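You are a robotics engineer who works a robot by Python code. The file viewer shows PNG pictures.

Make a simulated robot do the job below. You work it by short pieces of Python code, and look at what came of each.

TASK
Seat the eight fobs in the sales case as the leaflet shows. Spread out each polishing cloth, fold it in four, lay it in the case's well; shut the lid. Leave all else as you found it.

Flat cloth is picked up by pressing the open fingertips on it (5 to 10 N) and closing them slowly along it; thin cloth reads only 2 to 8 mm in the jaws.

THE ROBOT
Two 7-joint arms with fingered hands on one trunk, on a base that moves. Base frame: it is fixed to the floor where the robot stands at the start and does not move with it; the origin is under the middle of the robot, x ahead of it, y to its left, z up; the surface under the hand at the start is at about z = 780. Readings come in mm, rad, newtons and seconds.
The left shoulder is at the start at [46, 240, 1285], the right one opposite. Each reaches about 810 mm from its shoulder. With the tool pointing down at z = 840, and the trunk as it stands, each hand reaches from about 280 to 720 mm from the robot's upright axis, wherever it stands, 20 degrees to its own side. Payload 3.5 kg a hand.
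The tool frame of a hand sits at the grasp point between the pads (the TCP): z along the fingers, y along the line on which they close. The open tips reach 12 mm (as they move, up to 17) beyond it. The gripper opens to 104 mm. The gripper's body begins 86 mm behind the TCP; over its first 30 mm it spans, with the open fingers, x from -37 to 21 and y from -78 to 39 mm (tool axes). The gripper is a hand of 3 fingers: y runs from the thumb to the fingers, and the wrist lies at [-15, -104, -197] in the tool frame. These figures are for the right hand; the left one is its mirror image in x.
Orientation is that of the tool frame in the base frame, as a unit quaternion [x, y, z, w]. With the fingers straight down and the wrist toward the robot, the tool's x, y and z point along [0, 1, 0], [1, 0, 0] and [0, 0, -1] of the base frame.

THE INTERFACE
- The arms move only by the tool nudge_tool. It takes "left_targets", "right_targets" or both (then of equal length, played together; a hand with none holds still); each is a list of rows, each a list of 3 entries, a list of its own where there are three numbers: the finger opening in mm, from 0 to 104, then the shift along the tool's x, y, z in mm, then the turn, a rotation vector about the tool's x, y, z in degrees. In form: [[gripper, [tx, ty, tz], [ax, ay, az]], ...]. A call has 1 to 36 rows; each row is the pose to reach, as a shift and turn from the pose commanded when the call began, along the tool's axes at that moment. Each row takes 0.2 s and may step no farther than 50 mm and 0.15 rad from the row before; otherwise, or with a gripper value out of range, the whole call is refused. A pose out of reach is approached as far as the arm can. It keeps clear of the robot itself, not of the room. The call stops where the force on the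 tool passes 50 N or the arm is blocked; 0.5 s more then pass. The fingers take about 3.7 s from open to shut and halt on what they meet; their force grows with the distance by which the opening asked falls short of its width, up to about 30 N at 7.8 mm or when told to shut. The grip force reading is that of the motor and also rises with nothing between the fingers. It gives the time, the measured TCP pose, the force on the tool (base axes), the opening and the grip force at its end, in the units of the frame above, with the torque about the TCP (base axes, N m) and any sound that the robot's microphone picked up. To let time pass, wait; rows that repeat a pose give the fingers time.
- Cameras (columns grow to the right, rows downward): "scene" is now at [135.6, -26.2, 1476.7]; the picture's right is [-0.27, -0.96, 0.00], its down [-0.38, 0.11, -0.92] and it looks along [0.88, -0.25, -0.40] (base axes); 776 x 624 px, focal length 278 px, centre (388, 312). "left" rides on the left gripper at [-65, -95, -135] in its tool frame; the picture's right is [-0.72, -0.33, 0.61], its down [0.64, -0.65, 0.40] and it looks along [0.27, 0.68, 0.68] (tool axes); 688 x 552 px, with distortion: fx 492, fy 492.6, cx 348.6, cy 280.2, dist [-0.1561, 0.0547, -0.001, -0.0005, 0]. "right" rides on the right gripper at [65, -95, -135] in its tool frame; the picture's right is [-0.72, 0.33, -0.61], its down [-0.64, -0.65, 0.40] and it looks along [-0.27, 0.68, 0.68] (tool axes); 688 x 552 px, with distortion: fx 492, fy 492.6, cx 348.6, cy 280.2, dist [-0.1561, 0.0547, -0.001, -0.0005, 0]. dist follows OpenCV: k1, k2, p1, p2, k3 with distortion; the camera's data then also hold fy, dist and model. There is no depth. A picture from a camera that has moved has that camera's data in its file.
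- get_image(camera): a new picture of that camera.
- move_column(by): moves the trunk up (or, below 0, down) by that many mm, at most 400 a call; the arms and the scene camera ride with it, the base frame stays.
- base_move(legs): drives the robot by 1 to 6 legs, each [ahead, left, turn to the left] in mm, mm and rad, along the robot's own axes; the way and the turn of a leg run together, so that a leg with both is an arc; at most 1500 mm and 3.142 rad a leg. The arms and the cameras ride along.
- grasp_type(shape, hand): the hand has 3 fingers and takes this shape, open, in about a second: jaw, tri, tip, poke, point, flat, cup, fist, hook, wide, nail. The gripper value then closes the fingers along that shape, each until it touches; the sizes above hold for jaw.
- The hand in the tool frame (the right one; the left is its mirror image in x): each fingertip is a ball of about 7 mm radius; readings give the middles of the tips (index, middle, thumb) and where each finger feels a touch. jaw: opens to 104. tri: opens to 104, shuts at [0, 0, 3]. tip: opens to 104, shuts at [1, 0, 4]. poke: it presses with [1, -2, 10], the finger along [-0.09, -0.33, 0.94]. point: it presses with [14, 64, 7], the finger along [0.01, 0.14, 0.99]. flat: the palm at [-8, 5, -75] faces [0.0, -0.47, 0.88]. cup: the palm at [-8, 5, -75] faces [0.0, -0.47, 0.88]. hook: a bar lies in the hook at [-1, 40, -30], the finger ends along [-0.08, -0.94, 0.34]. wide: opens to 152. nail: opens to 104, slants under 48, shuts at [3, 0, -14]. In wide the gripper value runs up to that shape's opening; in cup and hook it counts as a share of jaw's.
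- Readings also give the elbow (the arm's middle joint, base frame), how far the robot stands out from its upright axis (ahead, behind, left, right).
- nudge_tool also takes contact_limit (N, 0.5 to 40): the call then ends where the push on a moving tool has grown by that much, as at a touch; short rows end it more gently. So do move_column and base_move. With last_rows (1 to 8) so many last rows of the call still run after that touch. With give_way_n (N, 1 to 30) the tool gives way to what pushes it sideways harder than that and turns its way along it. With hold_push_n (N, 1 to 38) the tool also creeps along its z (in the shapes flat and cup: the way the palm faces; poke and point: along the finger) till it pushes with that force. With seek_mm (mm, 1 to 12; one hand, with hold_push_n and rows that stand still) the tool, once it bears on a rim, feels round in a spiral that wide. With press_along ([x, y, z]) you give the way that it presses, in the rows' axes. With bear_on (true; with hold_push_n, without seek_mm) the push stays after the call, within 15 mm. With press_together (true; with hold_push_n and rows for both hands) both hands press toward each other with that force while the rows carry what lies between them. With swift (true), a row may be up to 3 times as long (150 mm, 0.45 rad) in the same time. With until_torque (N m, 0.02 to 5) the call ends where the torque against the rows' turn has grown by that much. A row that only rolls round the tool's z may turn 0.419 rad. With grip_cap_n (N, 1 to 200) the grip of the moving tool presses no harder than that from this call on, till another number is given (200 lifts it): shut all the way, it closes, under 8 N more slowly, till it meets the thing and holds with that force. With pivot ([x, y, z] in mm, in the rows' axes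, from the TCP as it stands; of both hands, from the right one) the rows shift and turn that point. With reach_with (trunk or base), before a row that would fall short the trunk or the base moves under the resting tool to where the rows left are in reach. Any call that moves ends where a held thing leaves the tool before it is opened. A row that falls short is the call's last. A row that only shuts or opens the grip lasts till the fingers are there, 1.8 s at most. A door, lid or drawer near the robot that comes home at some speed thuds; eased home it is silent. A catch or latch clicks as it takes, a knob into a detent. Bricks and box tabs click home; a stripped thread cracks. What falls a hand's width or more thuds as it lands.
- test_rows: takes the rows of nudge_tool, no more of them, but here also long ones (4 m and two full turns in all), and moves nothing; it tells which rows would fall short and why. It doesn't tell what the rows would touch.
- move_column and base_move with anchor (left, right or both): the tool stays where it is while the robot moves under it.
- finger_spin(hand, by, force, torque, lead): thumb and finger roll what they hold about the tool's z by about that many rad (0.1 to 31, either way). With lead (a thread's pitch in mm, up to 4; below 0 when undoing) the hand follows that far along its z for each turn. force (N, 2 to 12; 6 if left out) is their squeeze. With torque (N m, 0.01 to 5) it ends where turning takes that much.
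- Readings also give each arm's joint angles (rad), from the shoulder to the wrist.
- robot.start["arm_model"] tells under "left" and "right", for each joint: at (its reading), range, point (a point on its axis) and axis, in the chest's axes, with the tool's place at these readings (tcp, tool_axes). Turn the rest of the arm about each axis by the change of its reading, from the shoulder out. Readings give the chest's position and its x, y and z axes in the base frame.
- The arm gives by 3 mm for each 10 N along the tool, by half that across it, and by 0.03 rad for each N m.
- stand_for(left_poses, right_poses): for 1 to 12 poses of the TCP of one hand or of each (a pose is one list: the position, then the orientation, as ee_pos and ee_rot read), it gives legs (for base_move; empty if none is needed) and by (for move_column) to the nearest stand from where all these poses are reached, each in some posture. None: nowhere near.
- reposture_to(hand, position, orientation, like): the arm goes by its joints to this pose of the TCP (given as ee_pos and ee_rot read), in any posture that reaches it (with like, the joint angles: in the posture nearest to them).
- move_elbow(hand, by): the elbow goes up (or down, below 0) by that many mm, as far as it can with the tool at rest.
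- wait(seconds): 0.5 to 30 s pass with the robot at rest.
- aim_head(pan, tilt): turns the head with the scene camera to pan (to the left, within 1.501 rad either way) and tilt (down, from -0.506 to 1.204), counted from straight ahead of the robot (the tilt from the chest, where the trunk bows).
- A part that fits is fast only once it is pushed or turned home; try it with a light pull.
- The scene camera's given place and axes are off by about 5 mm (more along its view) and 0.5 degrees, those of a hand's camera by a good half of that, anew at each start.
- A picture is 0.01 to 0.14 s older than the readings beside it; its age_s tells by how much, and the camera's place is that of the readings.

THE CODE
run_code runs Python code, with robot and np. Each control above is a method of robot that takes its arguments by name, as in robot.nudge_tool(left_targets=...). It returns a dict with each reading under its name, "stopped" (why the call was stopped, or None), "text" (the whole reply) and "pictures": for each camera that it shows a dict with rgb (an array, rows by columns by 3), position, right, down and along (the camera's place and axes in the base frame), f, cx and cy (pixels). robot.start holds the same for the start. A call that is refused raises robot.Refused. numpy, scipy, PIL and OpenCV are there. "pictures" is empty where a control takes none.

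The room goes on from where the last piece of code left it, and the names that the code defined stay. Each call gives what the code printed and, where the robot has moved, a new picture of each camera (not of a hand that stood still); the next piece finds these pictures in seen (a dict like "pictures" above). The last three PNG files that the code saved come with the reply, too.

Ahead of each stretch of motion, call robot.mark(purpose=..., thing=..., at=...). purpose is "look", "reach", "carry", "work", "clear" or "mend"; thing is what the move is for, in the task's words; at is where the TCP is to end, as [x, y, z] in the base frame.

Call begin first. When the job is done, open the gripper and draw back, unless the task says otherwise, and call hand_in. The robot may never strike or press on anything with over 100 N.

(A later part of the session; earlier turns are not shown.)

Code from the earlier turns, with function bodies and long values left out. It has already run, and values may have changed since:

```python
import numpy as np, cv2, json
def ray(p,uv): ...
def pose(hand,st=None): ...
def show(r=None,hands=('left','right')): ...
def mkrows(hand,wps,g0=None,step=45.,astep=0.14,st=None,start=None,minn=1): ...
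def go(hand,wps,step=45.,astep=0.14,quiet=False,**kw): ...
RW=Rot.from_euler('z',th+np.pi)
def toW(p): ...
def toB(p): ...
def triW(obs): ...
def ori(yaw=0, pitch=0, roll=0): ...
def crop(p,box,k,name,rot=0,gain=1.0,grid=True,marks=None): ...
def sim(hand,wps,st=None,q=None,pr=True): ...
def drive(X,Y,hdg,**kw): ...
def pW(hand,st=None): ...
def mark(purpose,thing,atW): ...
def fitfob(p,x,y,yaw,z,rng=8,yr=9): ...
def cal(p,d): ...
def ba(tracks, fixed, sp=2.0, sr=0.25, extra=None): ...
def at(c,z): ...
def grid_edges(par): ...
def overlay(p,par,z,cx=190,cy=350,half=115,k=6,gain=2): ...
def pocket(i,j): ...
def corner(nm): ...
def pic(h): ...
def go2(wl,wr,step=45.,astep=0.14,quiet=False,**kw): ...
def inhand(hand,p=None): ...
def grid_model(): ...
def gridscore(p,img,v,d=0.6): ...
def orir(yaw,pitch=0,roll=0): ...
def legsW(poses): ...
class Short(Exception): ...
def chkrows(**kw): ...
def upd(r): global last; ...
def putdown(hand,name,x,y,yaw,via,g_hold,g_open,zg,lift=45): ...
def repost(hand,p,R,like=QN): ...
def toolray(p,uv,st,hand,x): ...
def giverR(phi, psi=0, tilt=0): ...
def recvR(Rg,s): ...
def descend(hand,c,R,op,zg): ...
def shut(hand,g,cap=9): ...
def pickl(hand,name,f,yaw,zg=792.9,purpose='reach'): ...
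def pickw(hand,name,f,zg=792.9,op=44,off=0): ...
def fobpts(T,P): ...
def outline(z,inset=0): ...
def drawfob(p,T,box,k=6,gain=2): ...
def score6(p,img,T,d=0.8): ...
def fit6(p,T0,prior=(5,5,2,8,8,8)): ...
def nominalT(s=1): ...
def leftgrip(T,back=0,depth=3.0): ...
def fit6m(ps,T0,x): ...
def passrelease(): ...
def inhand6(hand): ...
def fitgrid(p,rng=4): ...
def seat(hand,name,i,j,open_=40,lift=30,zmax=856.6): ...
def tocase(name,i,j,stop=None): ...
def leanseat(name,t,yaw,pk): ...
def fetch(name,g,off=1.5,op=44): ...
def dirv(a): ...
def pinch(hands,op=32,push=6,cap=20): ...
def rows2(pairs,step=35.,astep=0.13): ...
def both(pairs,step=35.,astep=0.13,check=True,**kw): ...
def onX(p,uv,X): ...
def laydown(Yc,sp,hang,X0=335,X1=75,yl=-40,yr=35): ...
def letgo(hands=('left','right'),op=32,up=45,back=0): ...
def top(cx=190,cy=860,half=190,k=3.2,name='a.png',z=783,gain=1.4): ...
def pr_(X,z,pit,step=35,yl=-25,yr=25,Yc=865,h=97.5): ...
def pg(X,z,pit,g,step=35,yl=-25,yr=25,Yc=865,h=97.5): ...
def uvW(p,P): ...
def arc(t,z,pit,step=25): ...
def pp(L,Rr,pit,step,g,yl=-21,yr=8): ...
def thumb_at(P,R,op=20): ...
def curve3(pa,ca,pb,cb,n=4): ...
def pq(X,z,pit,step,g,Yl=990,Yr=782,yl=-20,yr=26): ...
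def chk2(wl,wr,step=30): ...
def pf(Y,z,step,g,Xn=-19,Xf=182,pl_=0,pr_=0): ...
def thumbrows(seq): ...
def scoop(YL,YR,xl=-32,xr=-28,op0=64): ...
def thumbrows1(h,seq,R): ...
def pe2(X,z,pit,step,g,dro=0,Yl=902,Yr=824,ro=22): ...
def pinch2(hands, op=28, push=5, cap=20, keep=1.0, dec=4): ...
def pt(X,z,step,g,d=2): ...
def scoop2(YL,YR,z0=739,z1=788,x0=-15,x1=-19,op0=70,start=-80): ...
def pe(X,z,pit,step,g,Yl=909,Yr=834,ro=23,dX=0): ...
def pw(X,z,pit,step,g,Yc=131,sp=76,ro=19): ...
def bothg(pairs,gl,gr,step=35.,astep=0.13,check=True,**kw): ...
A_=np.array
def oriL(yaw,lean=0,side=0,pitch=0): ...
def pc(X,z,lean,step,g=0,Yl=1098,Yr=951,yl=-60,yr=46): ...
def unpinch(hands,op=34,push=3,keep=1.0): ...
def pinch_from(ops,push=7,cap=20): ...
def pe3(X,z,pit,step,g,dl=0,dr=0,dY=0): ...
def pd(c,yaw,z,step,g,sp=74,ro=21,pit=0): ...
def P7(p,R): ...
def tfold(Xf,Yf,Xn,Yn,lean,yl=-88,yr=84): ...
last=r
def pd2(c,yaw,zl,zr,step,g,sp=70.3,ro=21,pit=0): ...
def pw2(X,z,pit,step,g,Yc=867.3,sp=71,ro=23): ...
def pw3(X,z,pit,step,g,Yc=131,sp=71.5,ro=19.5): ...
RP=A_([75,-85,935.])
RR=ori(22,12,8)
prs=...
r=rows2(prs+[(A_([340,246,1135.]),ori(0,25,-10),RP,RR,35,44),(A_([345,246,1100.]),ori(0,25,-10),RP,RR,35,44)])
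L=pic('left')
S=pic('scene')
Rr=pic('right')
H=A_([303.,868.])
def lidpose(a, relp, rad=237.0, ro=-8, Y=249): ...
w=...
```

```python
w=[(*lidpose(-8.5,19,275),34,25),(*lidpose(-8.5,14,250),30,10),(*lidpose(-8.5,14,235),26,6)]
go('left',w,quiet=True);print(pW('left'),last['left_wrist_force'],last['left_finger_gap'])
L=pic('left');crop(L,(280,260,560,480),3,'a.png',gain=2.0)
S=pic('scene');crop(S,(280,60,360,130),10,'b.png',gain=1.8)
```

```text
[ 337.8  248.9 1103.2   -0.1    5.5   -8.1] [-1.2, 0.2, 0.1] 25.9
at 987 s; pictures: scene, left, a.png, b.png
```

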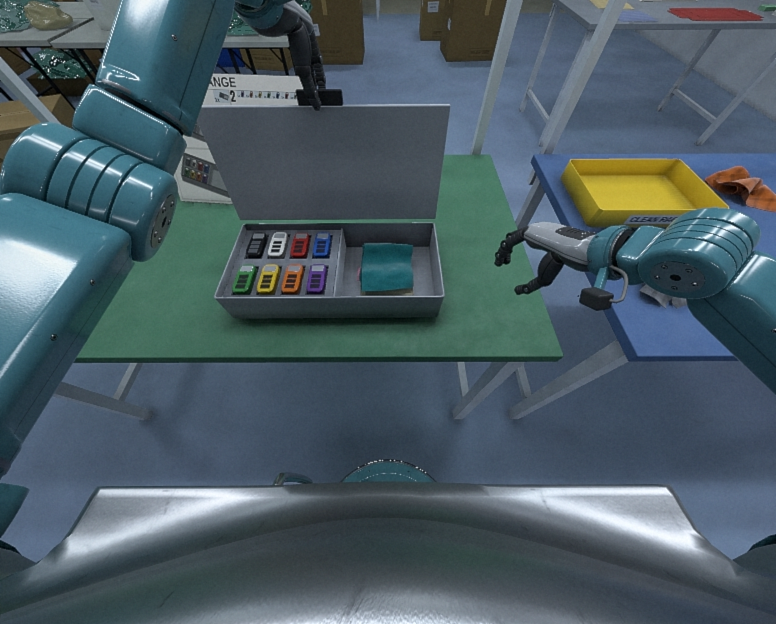

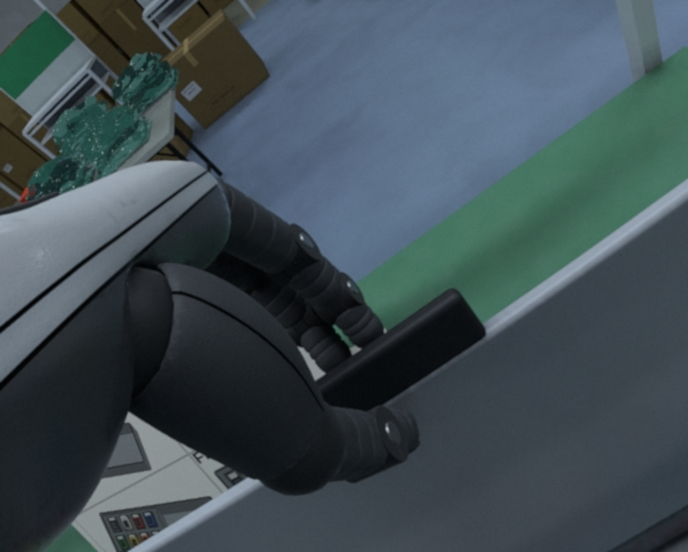

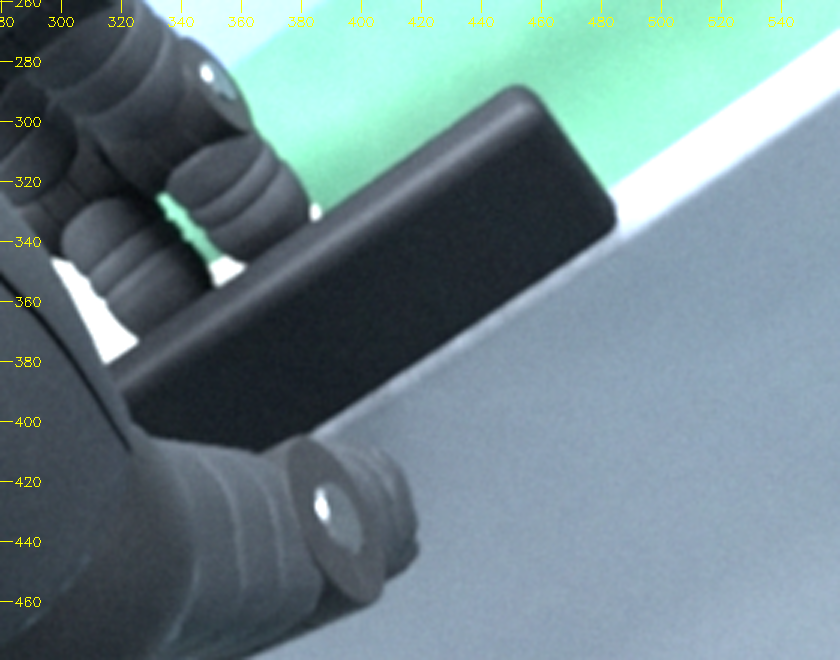

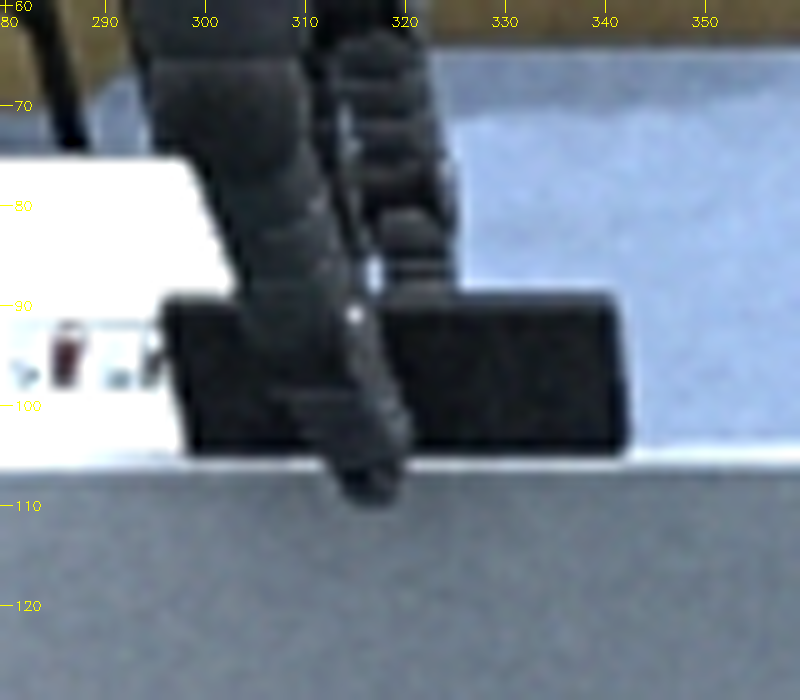

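```python
mark('work','lid (shut it)',[65,249,868])
def lw(a,g=13,rad=None,step=45):
    u=(a+8.5)/98.5;return (*lidpose(a,14-36*u,rad=235+2*u if rad is None else rad,ro=-8-8*u),g,step)
w=[lw(-8.5)]*2+[lw(a) for a in np.linspace(-7,22,9)]
go('left',w,quiet=True,contact_limit=15);print(pW('left'),RW.inv().apply(last['left_wrist_force']),last['left_finger_gap'],last['stopped'],[l for l in last['text'].split('\n') if 'sound' in l or 'touch' in l])
L=pic('left');crop(L,(280,260,560,480),3,'a.png',gain=2.0)
```

```text
[ 213.3  250.  1090.    -0.4   24.8  -10.2] [ 1.4 -0.5 -0.7] 12.9 None []
at 993 s; pictures: scene, left, a.png
```

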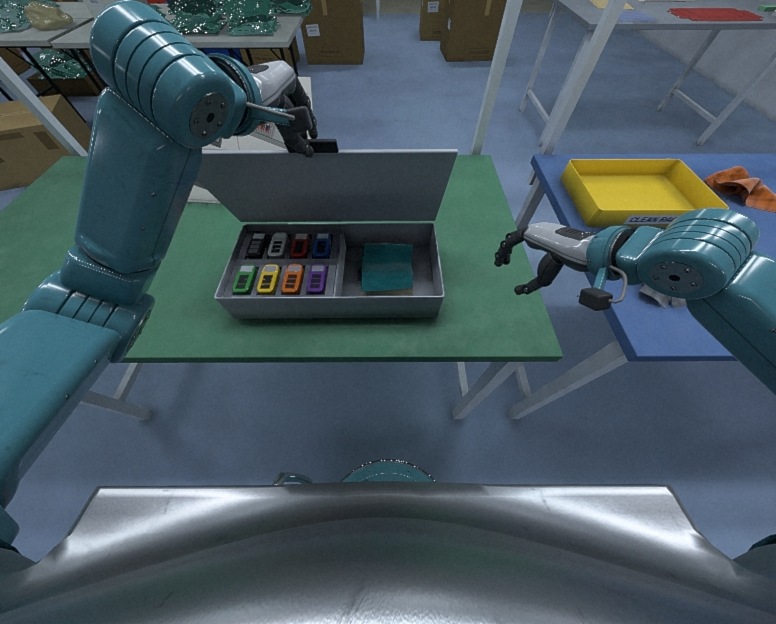

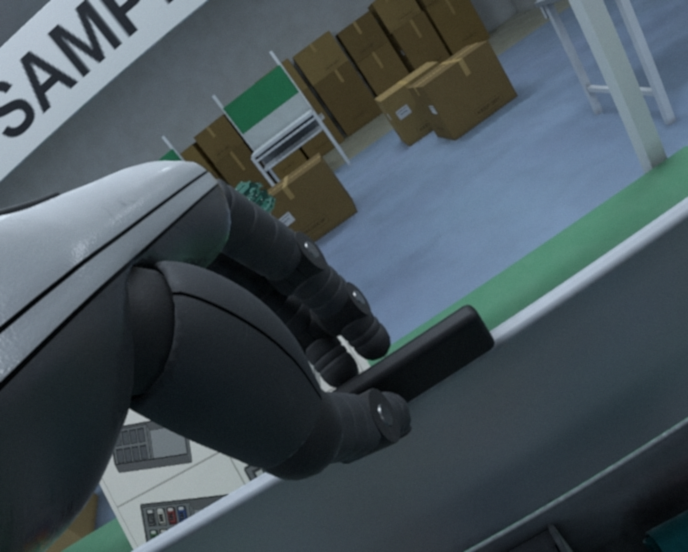

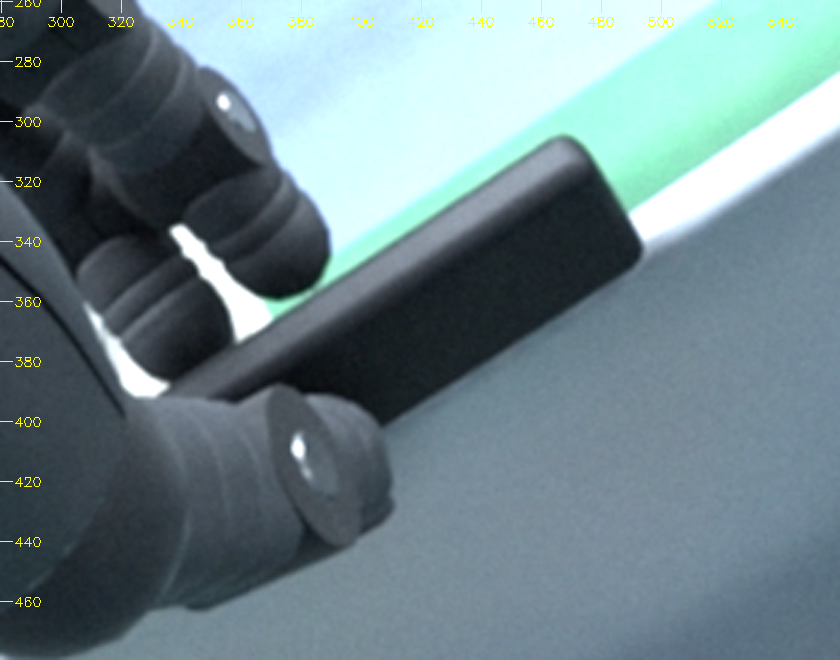

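```python
S=pic('scene');crop(S,(295,125,355,165),14,'a.png',gain=1.8)
p,R=pose('left');tips=[toW(p+R.apply(t)) for t in last['left_fingertips']]
for t in tips: print(t.round(1),'radius',np.hypot(t[0]-303,t[2]-868).round(1),'ang',np.degrees(np.arctan2(303-t[0],t[2]-868)).round(1))
for uv in [(474,309),(494,344)]:
    o=toW(L['position']);r_=RW.inv().apply(ray(L,uv))[0];P_=o+r_*(206.8-o[1])/r_[1];print(P_.round(1),np.hypot(P_[0]-303,P_[2]-868).round(1),np.degrees(np.arctan2(303-P_[0],P_[2]-868)).round(1))
print(triW([(L,(474,309)),(S,(336.5,141.5))]),triW([(L,(494,344)),(S,(338,152))]))
```

```text
[ 227.9  243.  1093. ] radius 237.2 ang 18.4
[ 228.5  259.8 1090.7] radius 234.8 ang 18.5
[ 200.7  249.5 1081. ] radius 236.3 ang 25.7
[ 188.4  206.8 1104.5] 262.8 25.9
[ 205.8  206.8 1077.7] 231.1 24.9
(array([ 210.1,  206.2, 1090.2]), [0.5, 0.5]) (array([ 211. ,  206.7, 1073.6]), [0.1, 0.1])
at 993 s; pictures: a.png
```

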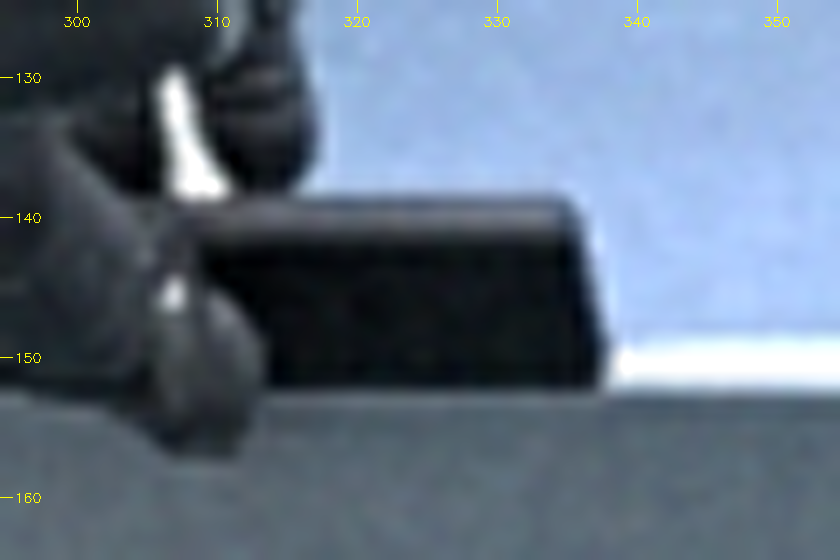

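```python
def lw2(a,g=13,step=45,rt=235.5):
    u=(a+8.5)/98.5;rp=14-34*u;return (*lidpose(a,rp,rad=rt+14*np.sin(np.radians(rp)),ro=-8-8*u),g,step)
w=[lw2(a) for a in list(np.linspace(26,78,14))+[80.5,82.5,84]]
rows=mkrows('left',w);print(chkrows(left_targets=rows))
go('left',w,quiet=True);print(pW('left'),RW.inv().apply(last['left_wrist_force']),last['stopped'],last['text'].split('\n')[-2:])
L=pic('left');crop(L,(280,260,560,480),3,'a.png',gain=2.0)
```

```text
['every row is in reach']
[ 69.9 248.3 892.5   0.4  66.1 -15.8] [ 1.   0.4 -1.4] None ['chest axes: [[-0.9488, -0.2721, -0.1603], [0.2757, -0.9612, -0.0001], [-0.1541, -0.0442, 0.9871]]', 'head pan, tilt: [0.0, 1.0]']
at 997 s; pictures: scene, left, a.png
```

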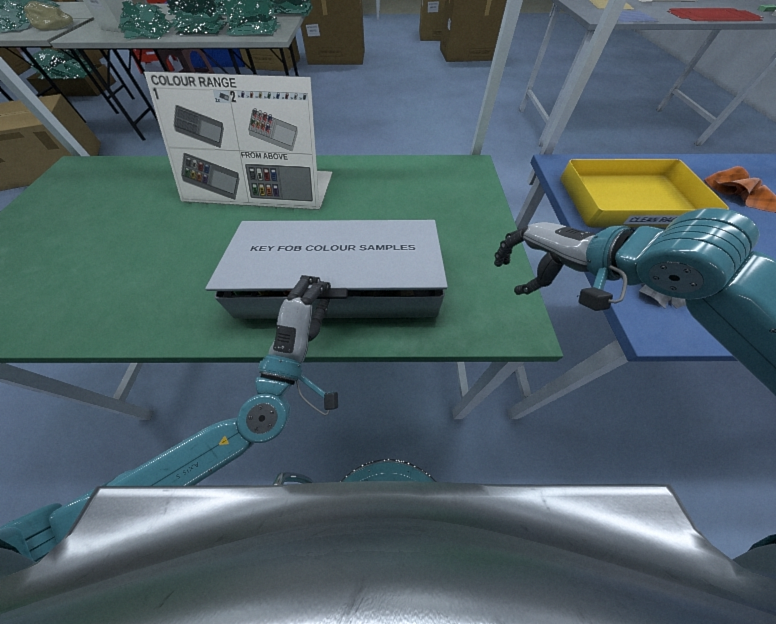

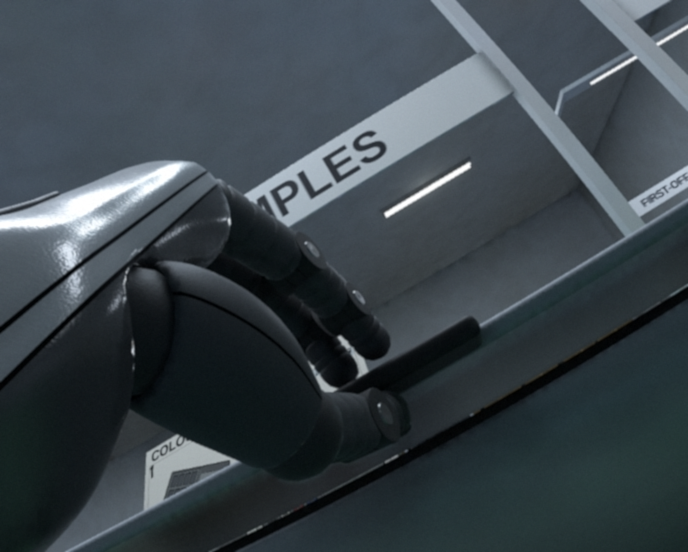

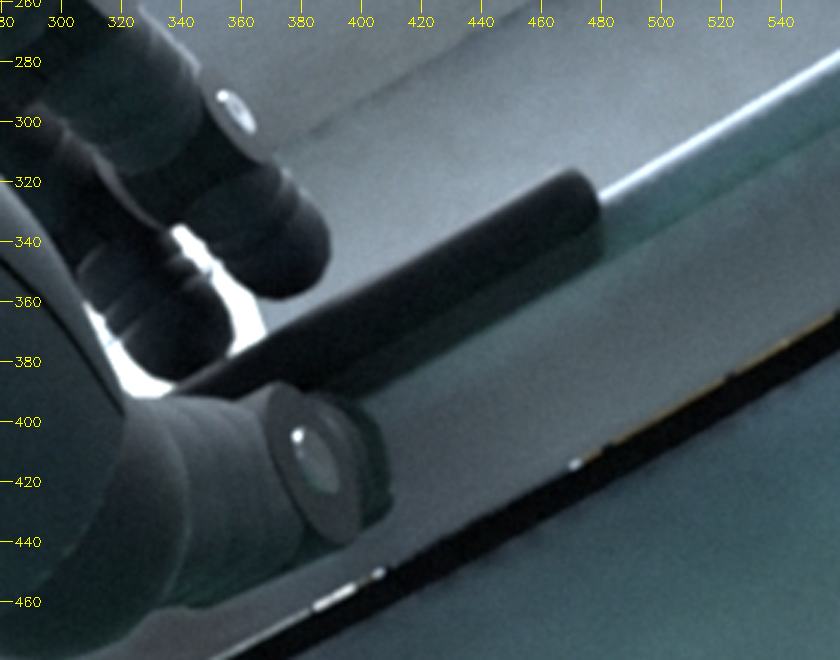

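```python
w=[lw2(a) for a in np.arange(85,93.6,0.7)]
go('left',w,quiet=True,contact_limit=7);print(pW('left'),RW.inv().apply(last['left_wrist_force']),last['stopped']);show(hands=[])
L=pic('left');crop(L,(280,260,560,480),3,'a.png',gain=2.0)
Rr=pic('right');crop(Rr,(0,60,400,380),2,'b.png',gain=1.8)
```

```text
[ 69.4 250.3 868.1   0.3  71.6 -16.2] [ 1.2 -1.   2.9] stopped in row 12 (left hand): the force on the tool changed by as much as was asked; the commanded pose now lies on the row's line, as far along as the tool got
t 999.8 stopped stopped in row 12 (left hand): the force on the tool changed by as much as was asked; the commanded pose now lies on the row's line, as far along as the tool got | base [1502.0, 299.2, -2.858] chest [1443.7, 282.6, 1167.6]
  >> left_touch: [[-5.2, 7.7, 6.9], [11.1, 9.4, 6.3], -]
  >> left joints allow a turn about the tool's z of: [4.712, -1.92]
  >> stopped in row 12 (left hand): the force on the tool changed by as much as was asked; the commanded pose now lies on the row's line, as far along as the tool got
at 1000 s; pictures: scene, left, a.png, b.png
```

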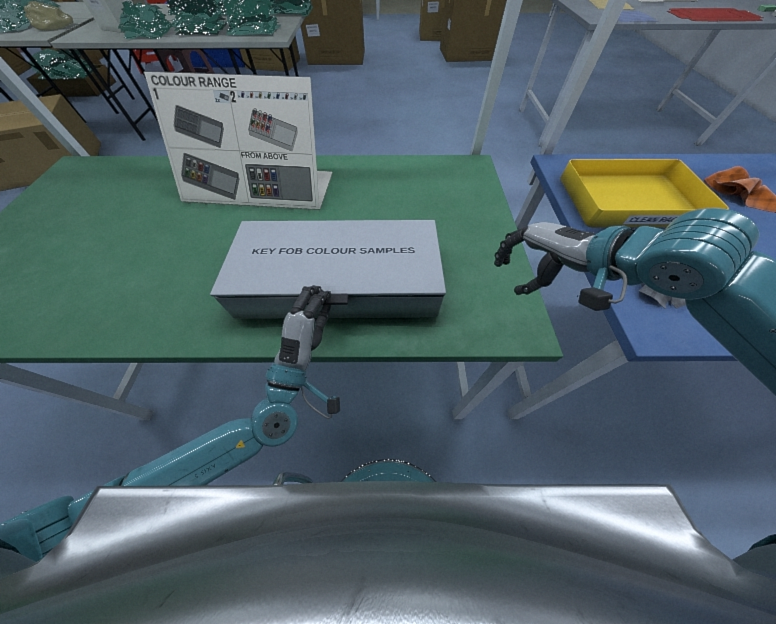

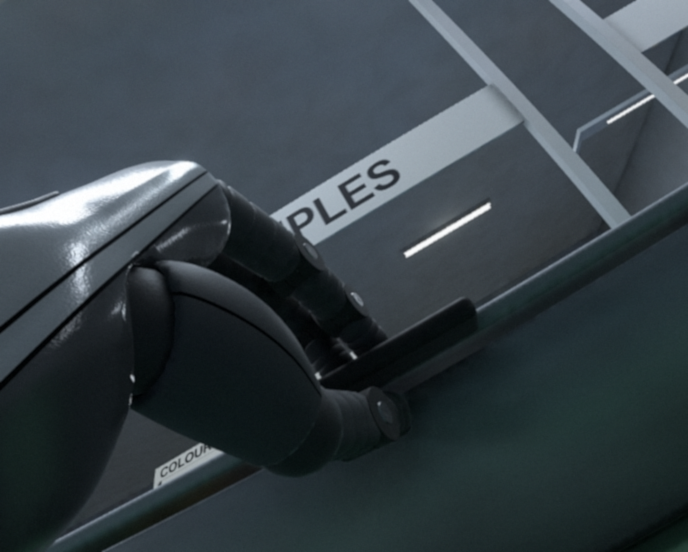

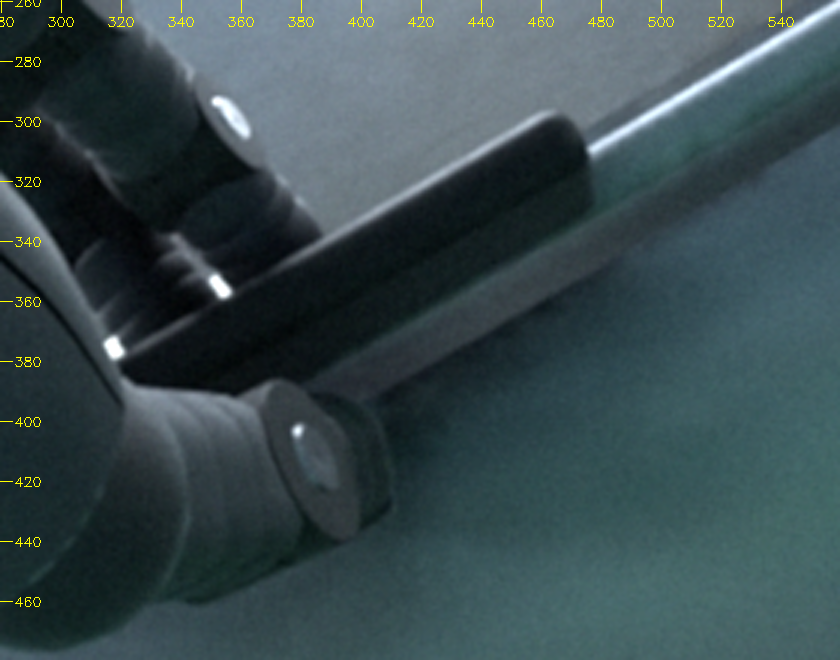

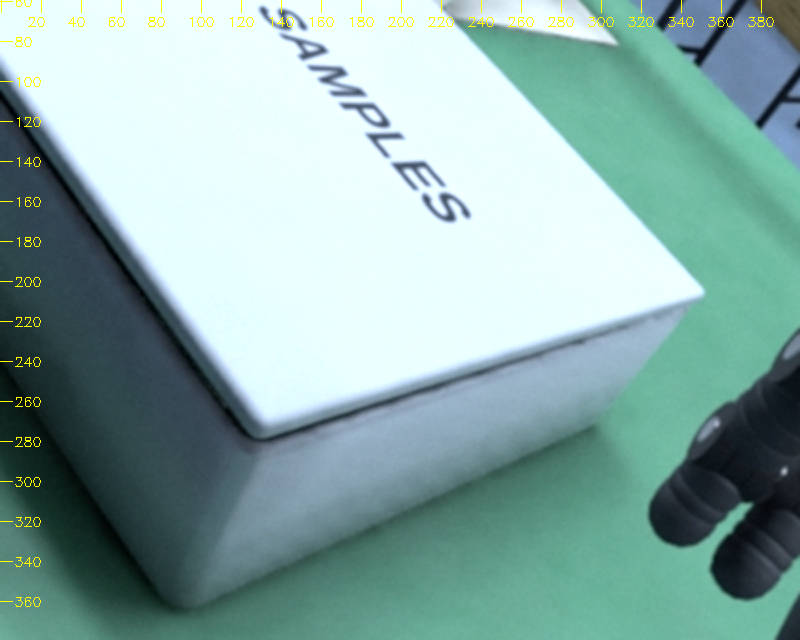

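```python
S=pic('scene');Rr=pic('right')
crop(Rr,(100,245,170,305),12,'a.png',gain=1.3);crop(Rr,(300,185,370,245),12,'b.png',gain=1.3);crop(S,(420,210,460,320),8,'c.png',gain=1.2)
def onY(p,uv,Y):
    o=toW(p['position']);r_=RW.inv().apply(ray(p,uv));return np.squeeze(o+r_*((Y-o[1])/r_[:,1:2]))
print(onY(Rr,[(130,273),(200,253.5),(280,229),(350,207)],16.5).round(1))
print('rim (earlier px)',onY(Rr,[(126,285),(343,213)],17.5).round(1))
p,R=pose('left');print([toW(p+R.apply(t)).round(1) for t in last['left_touch'][:2]] if isinstance(last.get('left_touch'),list) else last.get('left_touch'))
```

```text
[[ 81.3  16.5 873.3]
 [129.3  16.5 870. ]
 [203.6  16.5 868.2]
 [299.2  16.5 867.7]]
rim (earlier px) [[ 83.7  17.5 861.4]
 [297.8  17.5 859.7]]
[array([ 76.8, 243.4, 873.8]), array([ 81. , 259.3, 874.1])]
at 1000 s; pictures: a.png, b.png, c.png
```

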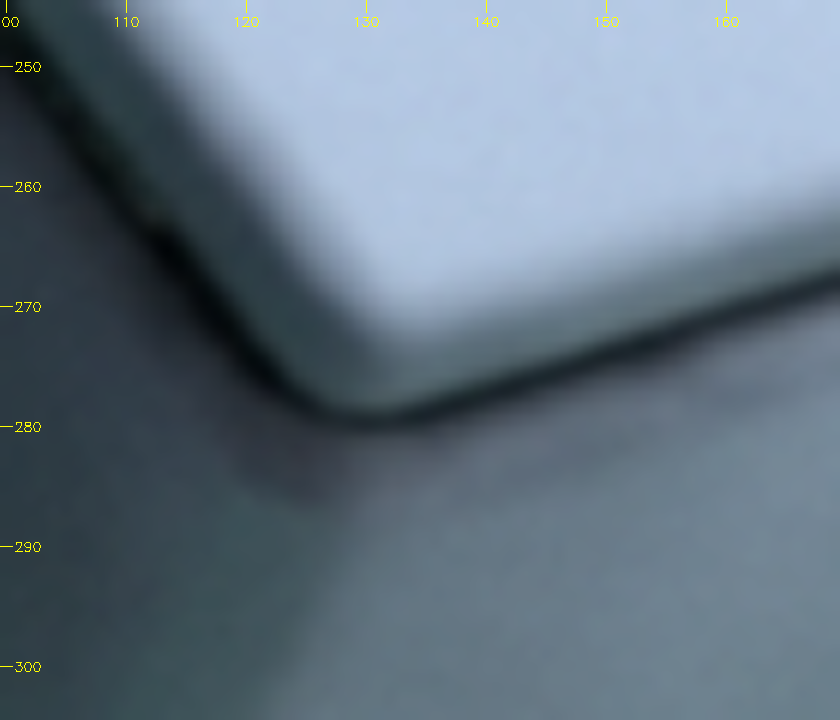

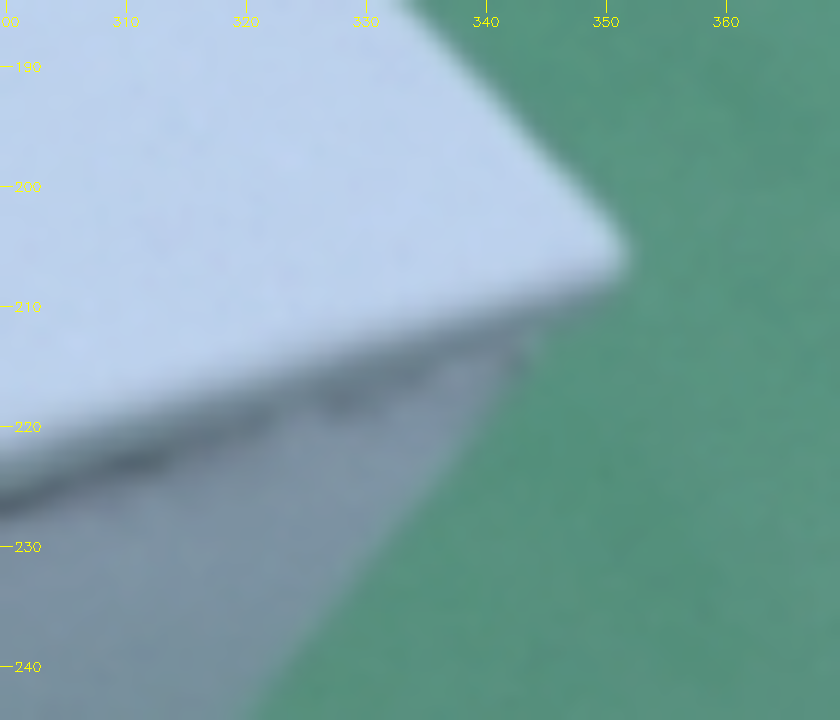

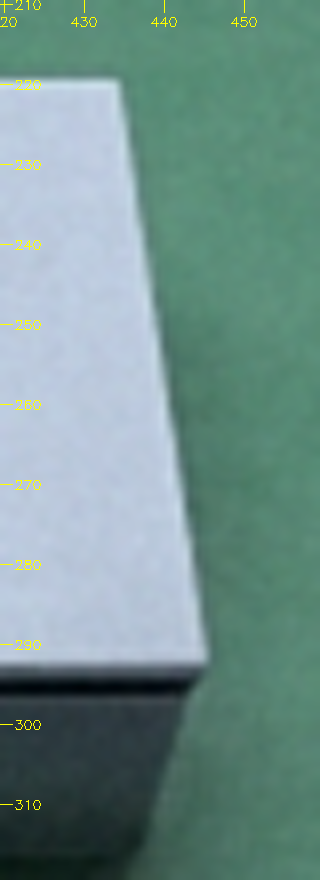

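```python
R0=Rr
p,R=pose('left')
w=[(p+[0,0,-k],R,13) for k in np.arange(1,13,1.0)]
go('left',w,quiet=True,contact_limit=16);print(pW('left'),RW.inv().apply(last['left_wrist_force']),last['left_finger_gap'],last['left_grasp_force']);show(hands=[])
Rr=pic('right');crop(Rr,(100,245,170,305),12,'a.png',gain=1.3)
L=pic('left');crop(L,(280,260,560,480),3,'b.png',gain=2.0)
```

```text
[ 69.1 251.1 860.7   0.8  72.2 -16.7] [-0.7 -1.1  9.7] 12.9 0.1
t 1002.7 stopped None | base [1502.0, 299.2, -2.858] chest [1444.3, 282.9, 1167.7]
  >> left_touch: [[-5.8, 9.2, 6.1], [11.8, 11.5, 7.8], -]
  >> left joints allow a turn about the tool's z of: [4.538, -1.92]
  >> heard: click
at 1003 s; pictures: scene, left, a.png, b.png
```

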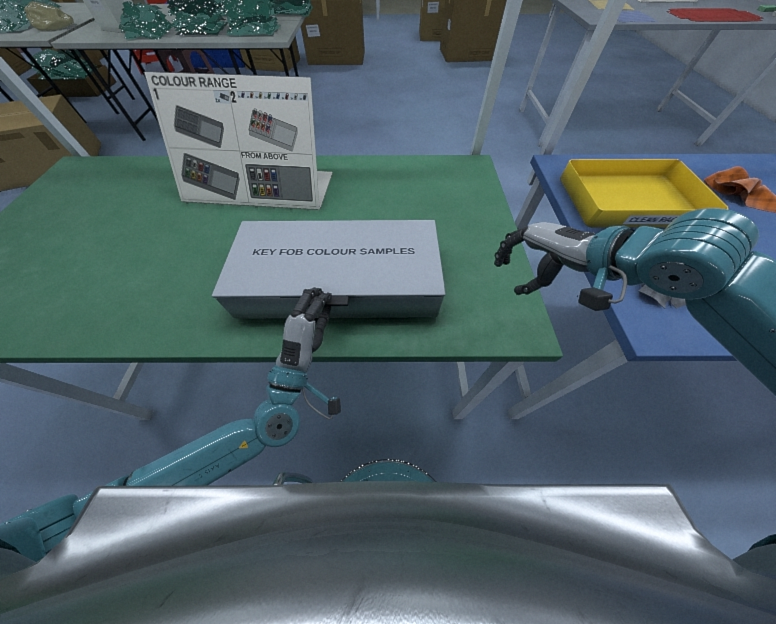

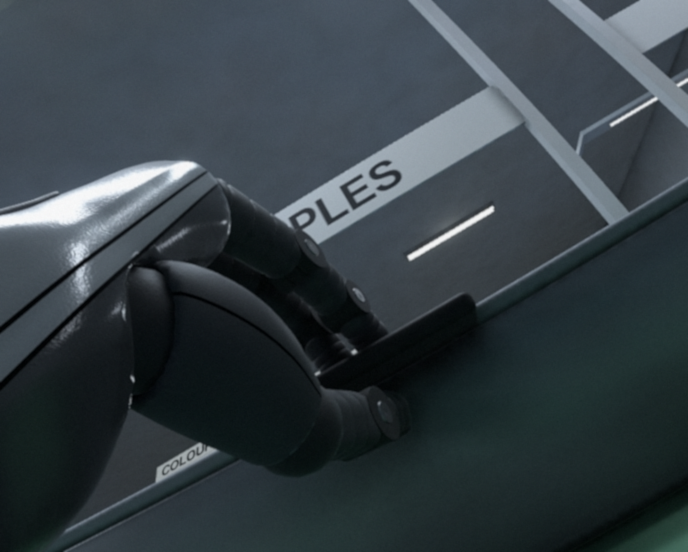

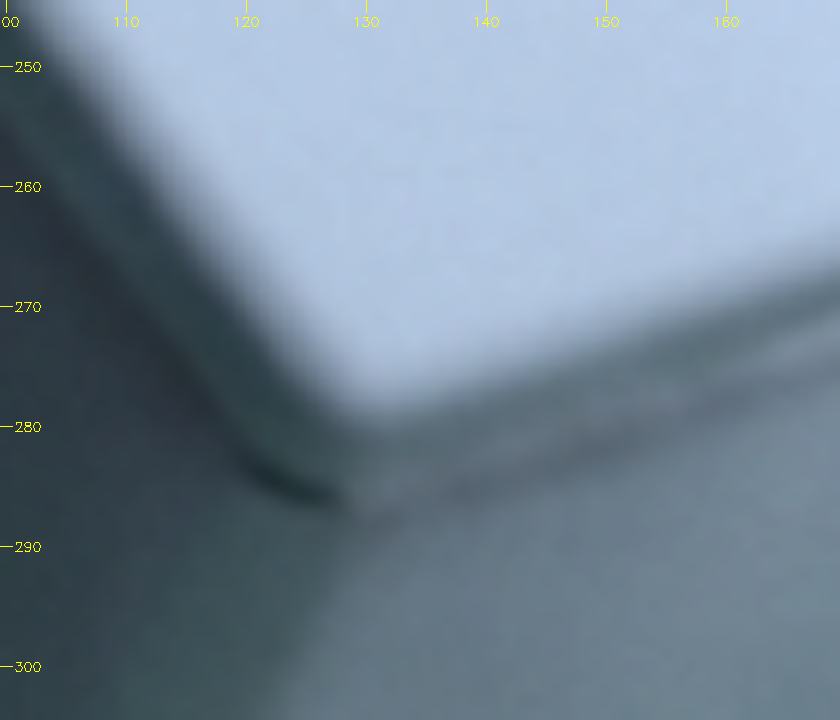

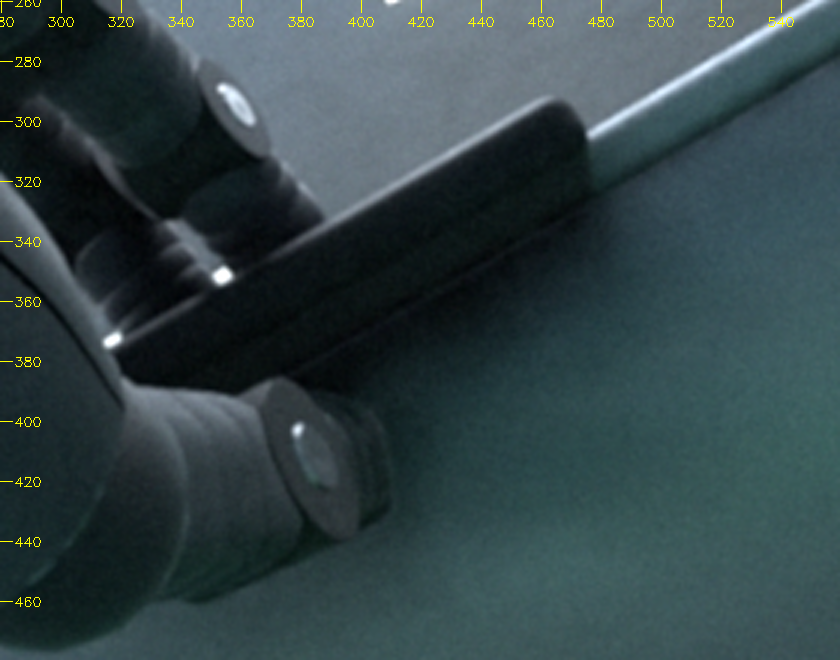

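```python
mark('clear','lid',[-20,300,905])
p,R=pose('left');pw_=toW(p)
w=[(toB(pw_+[-1,0,2.5]),R,30),(toB(pw_+[-2,0,3]),R,34),(toB(pw_+[-40,0,3]),R,40,15),(toB([5,305,895]),ori(0,55,-14),70,25)]
print(chkrows(left_targets=mkrows('left',w)))
go('left',w,quiet=True);print(pW('left'),last['left_finger_gap']);show(hands=[])
Rr=pic('right');crop(Rr,(100,245,170,305),12,'a.png',gain=1.3)
S=pic('scene');crop(S,(195,205,465,335),3,'b.png',gain=1.2)
```

```text
['every row is in reach']
[  5.6 304.8 890.5  -0.4  54.2 -13.5] 70.7
t 1005.4 stopped None | base [1502.0, 299.2, -2.858] chest [1443.6, 282.5, 1167.6]
  >> left joints allow a turn about the tool's z of: [1.396, -1.047]
at 1005 s; pictures: scene, left, a.png, b.png
```

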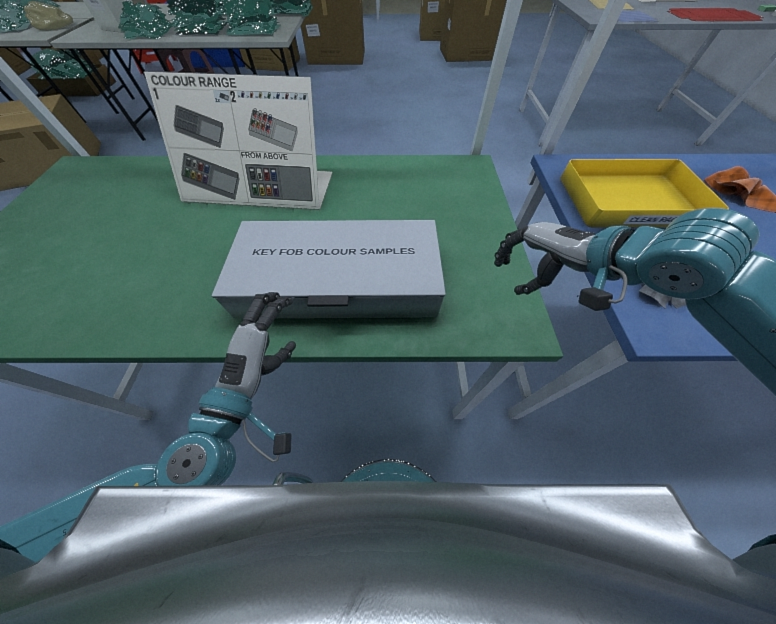

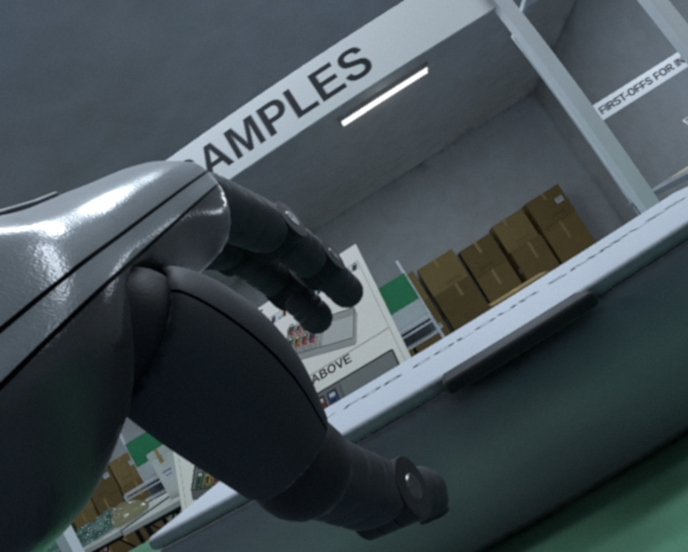

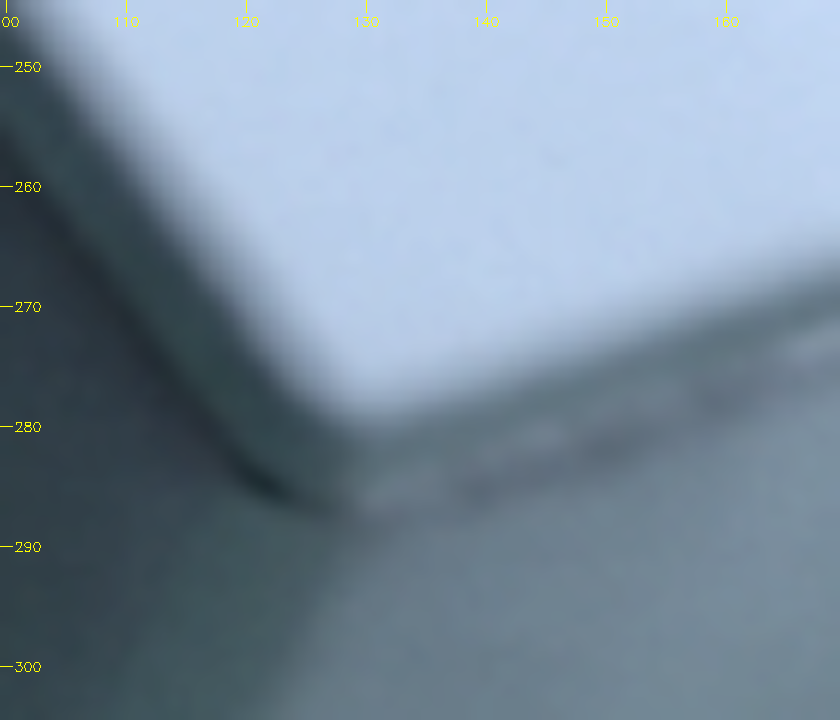

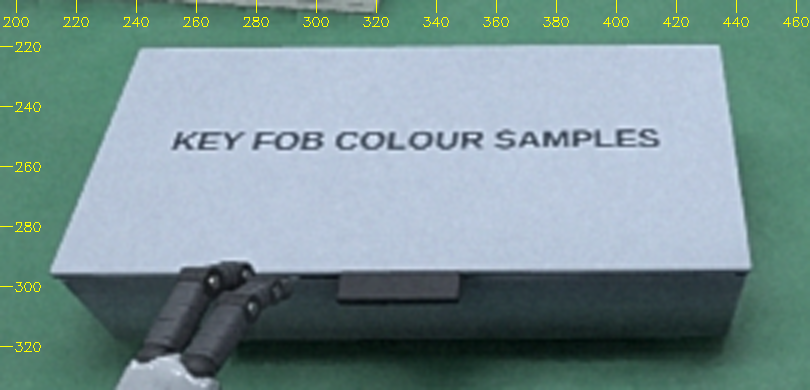

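```python
mark('clear','sales case',[-135,305,890])
drive(-530,135,0);print(pW('left'),pW('right'),last['left_finger_gap'],last['right_finger_gap'])
```

```text
t 1007.0 stopped None | base [1629.6, 336.3, -2.862] chest [1575.7, 319.2, 1167.6]
base W [-525.   134.6   -0.3]
[-130.9  306.1  890.7   -0.1   54.3  -13.7] [-60.7 -82.3 936.3  22.1  11.9   7.9] 70.7 43.4
at 1007 s; pictures: scene, right, left
```

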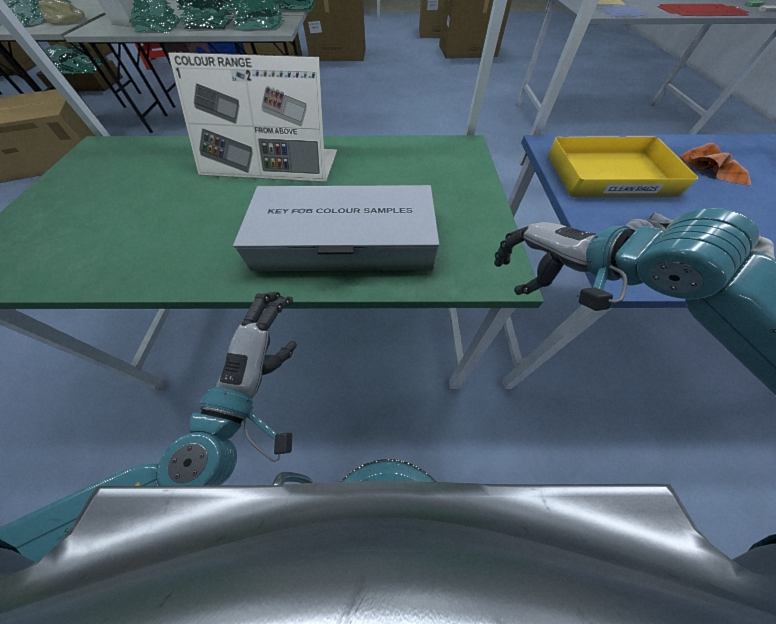

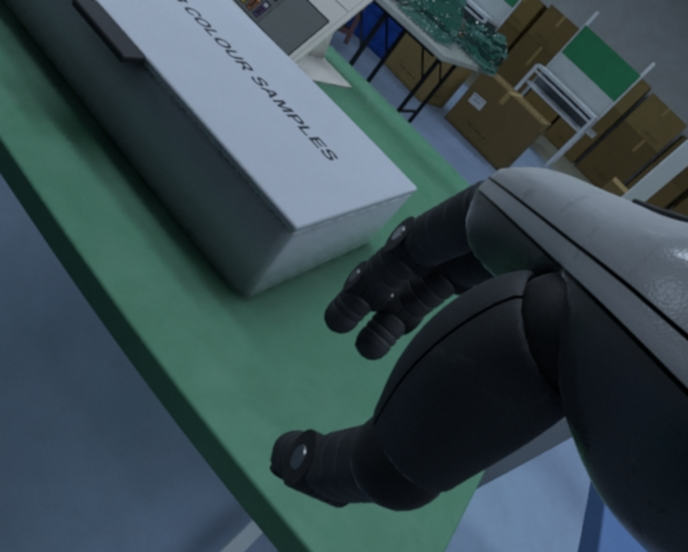

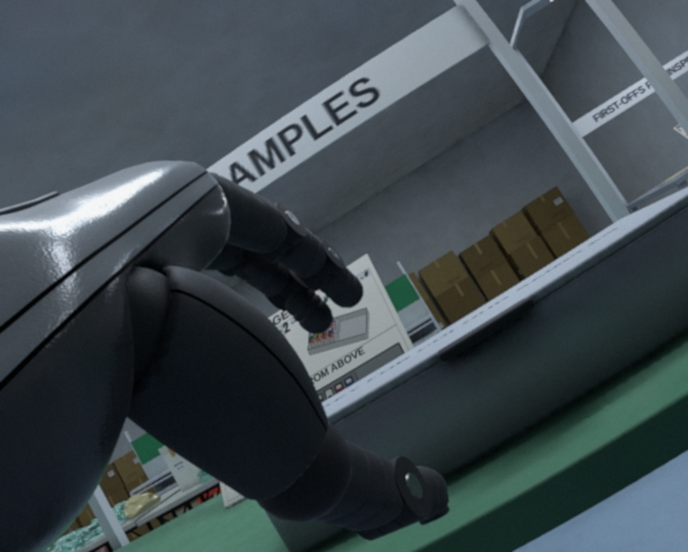

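Request:
hand_in()

```text
Handed in.
```

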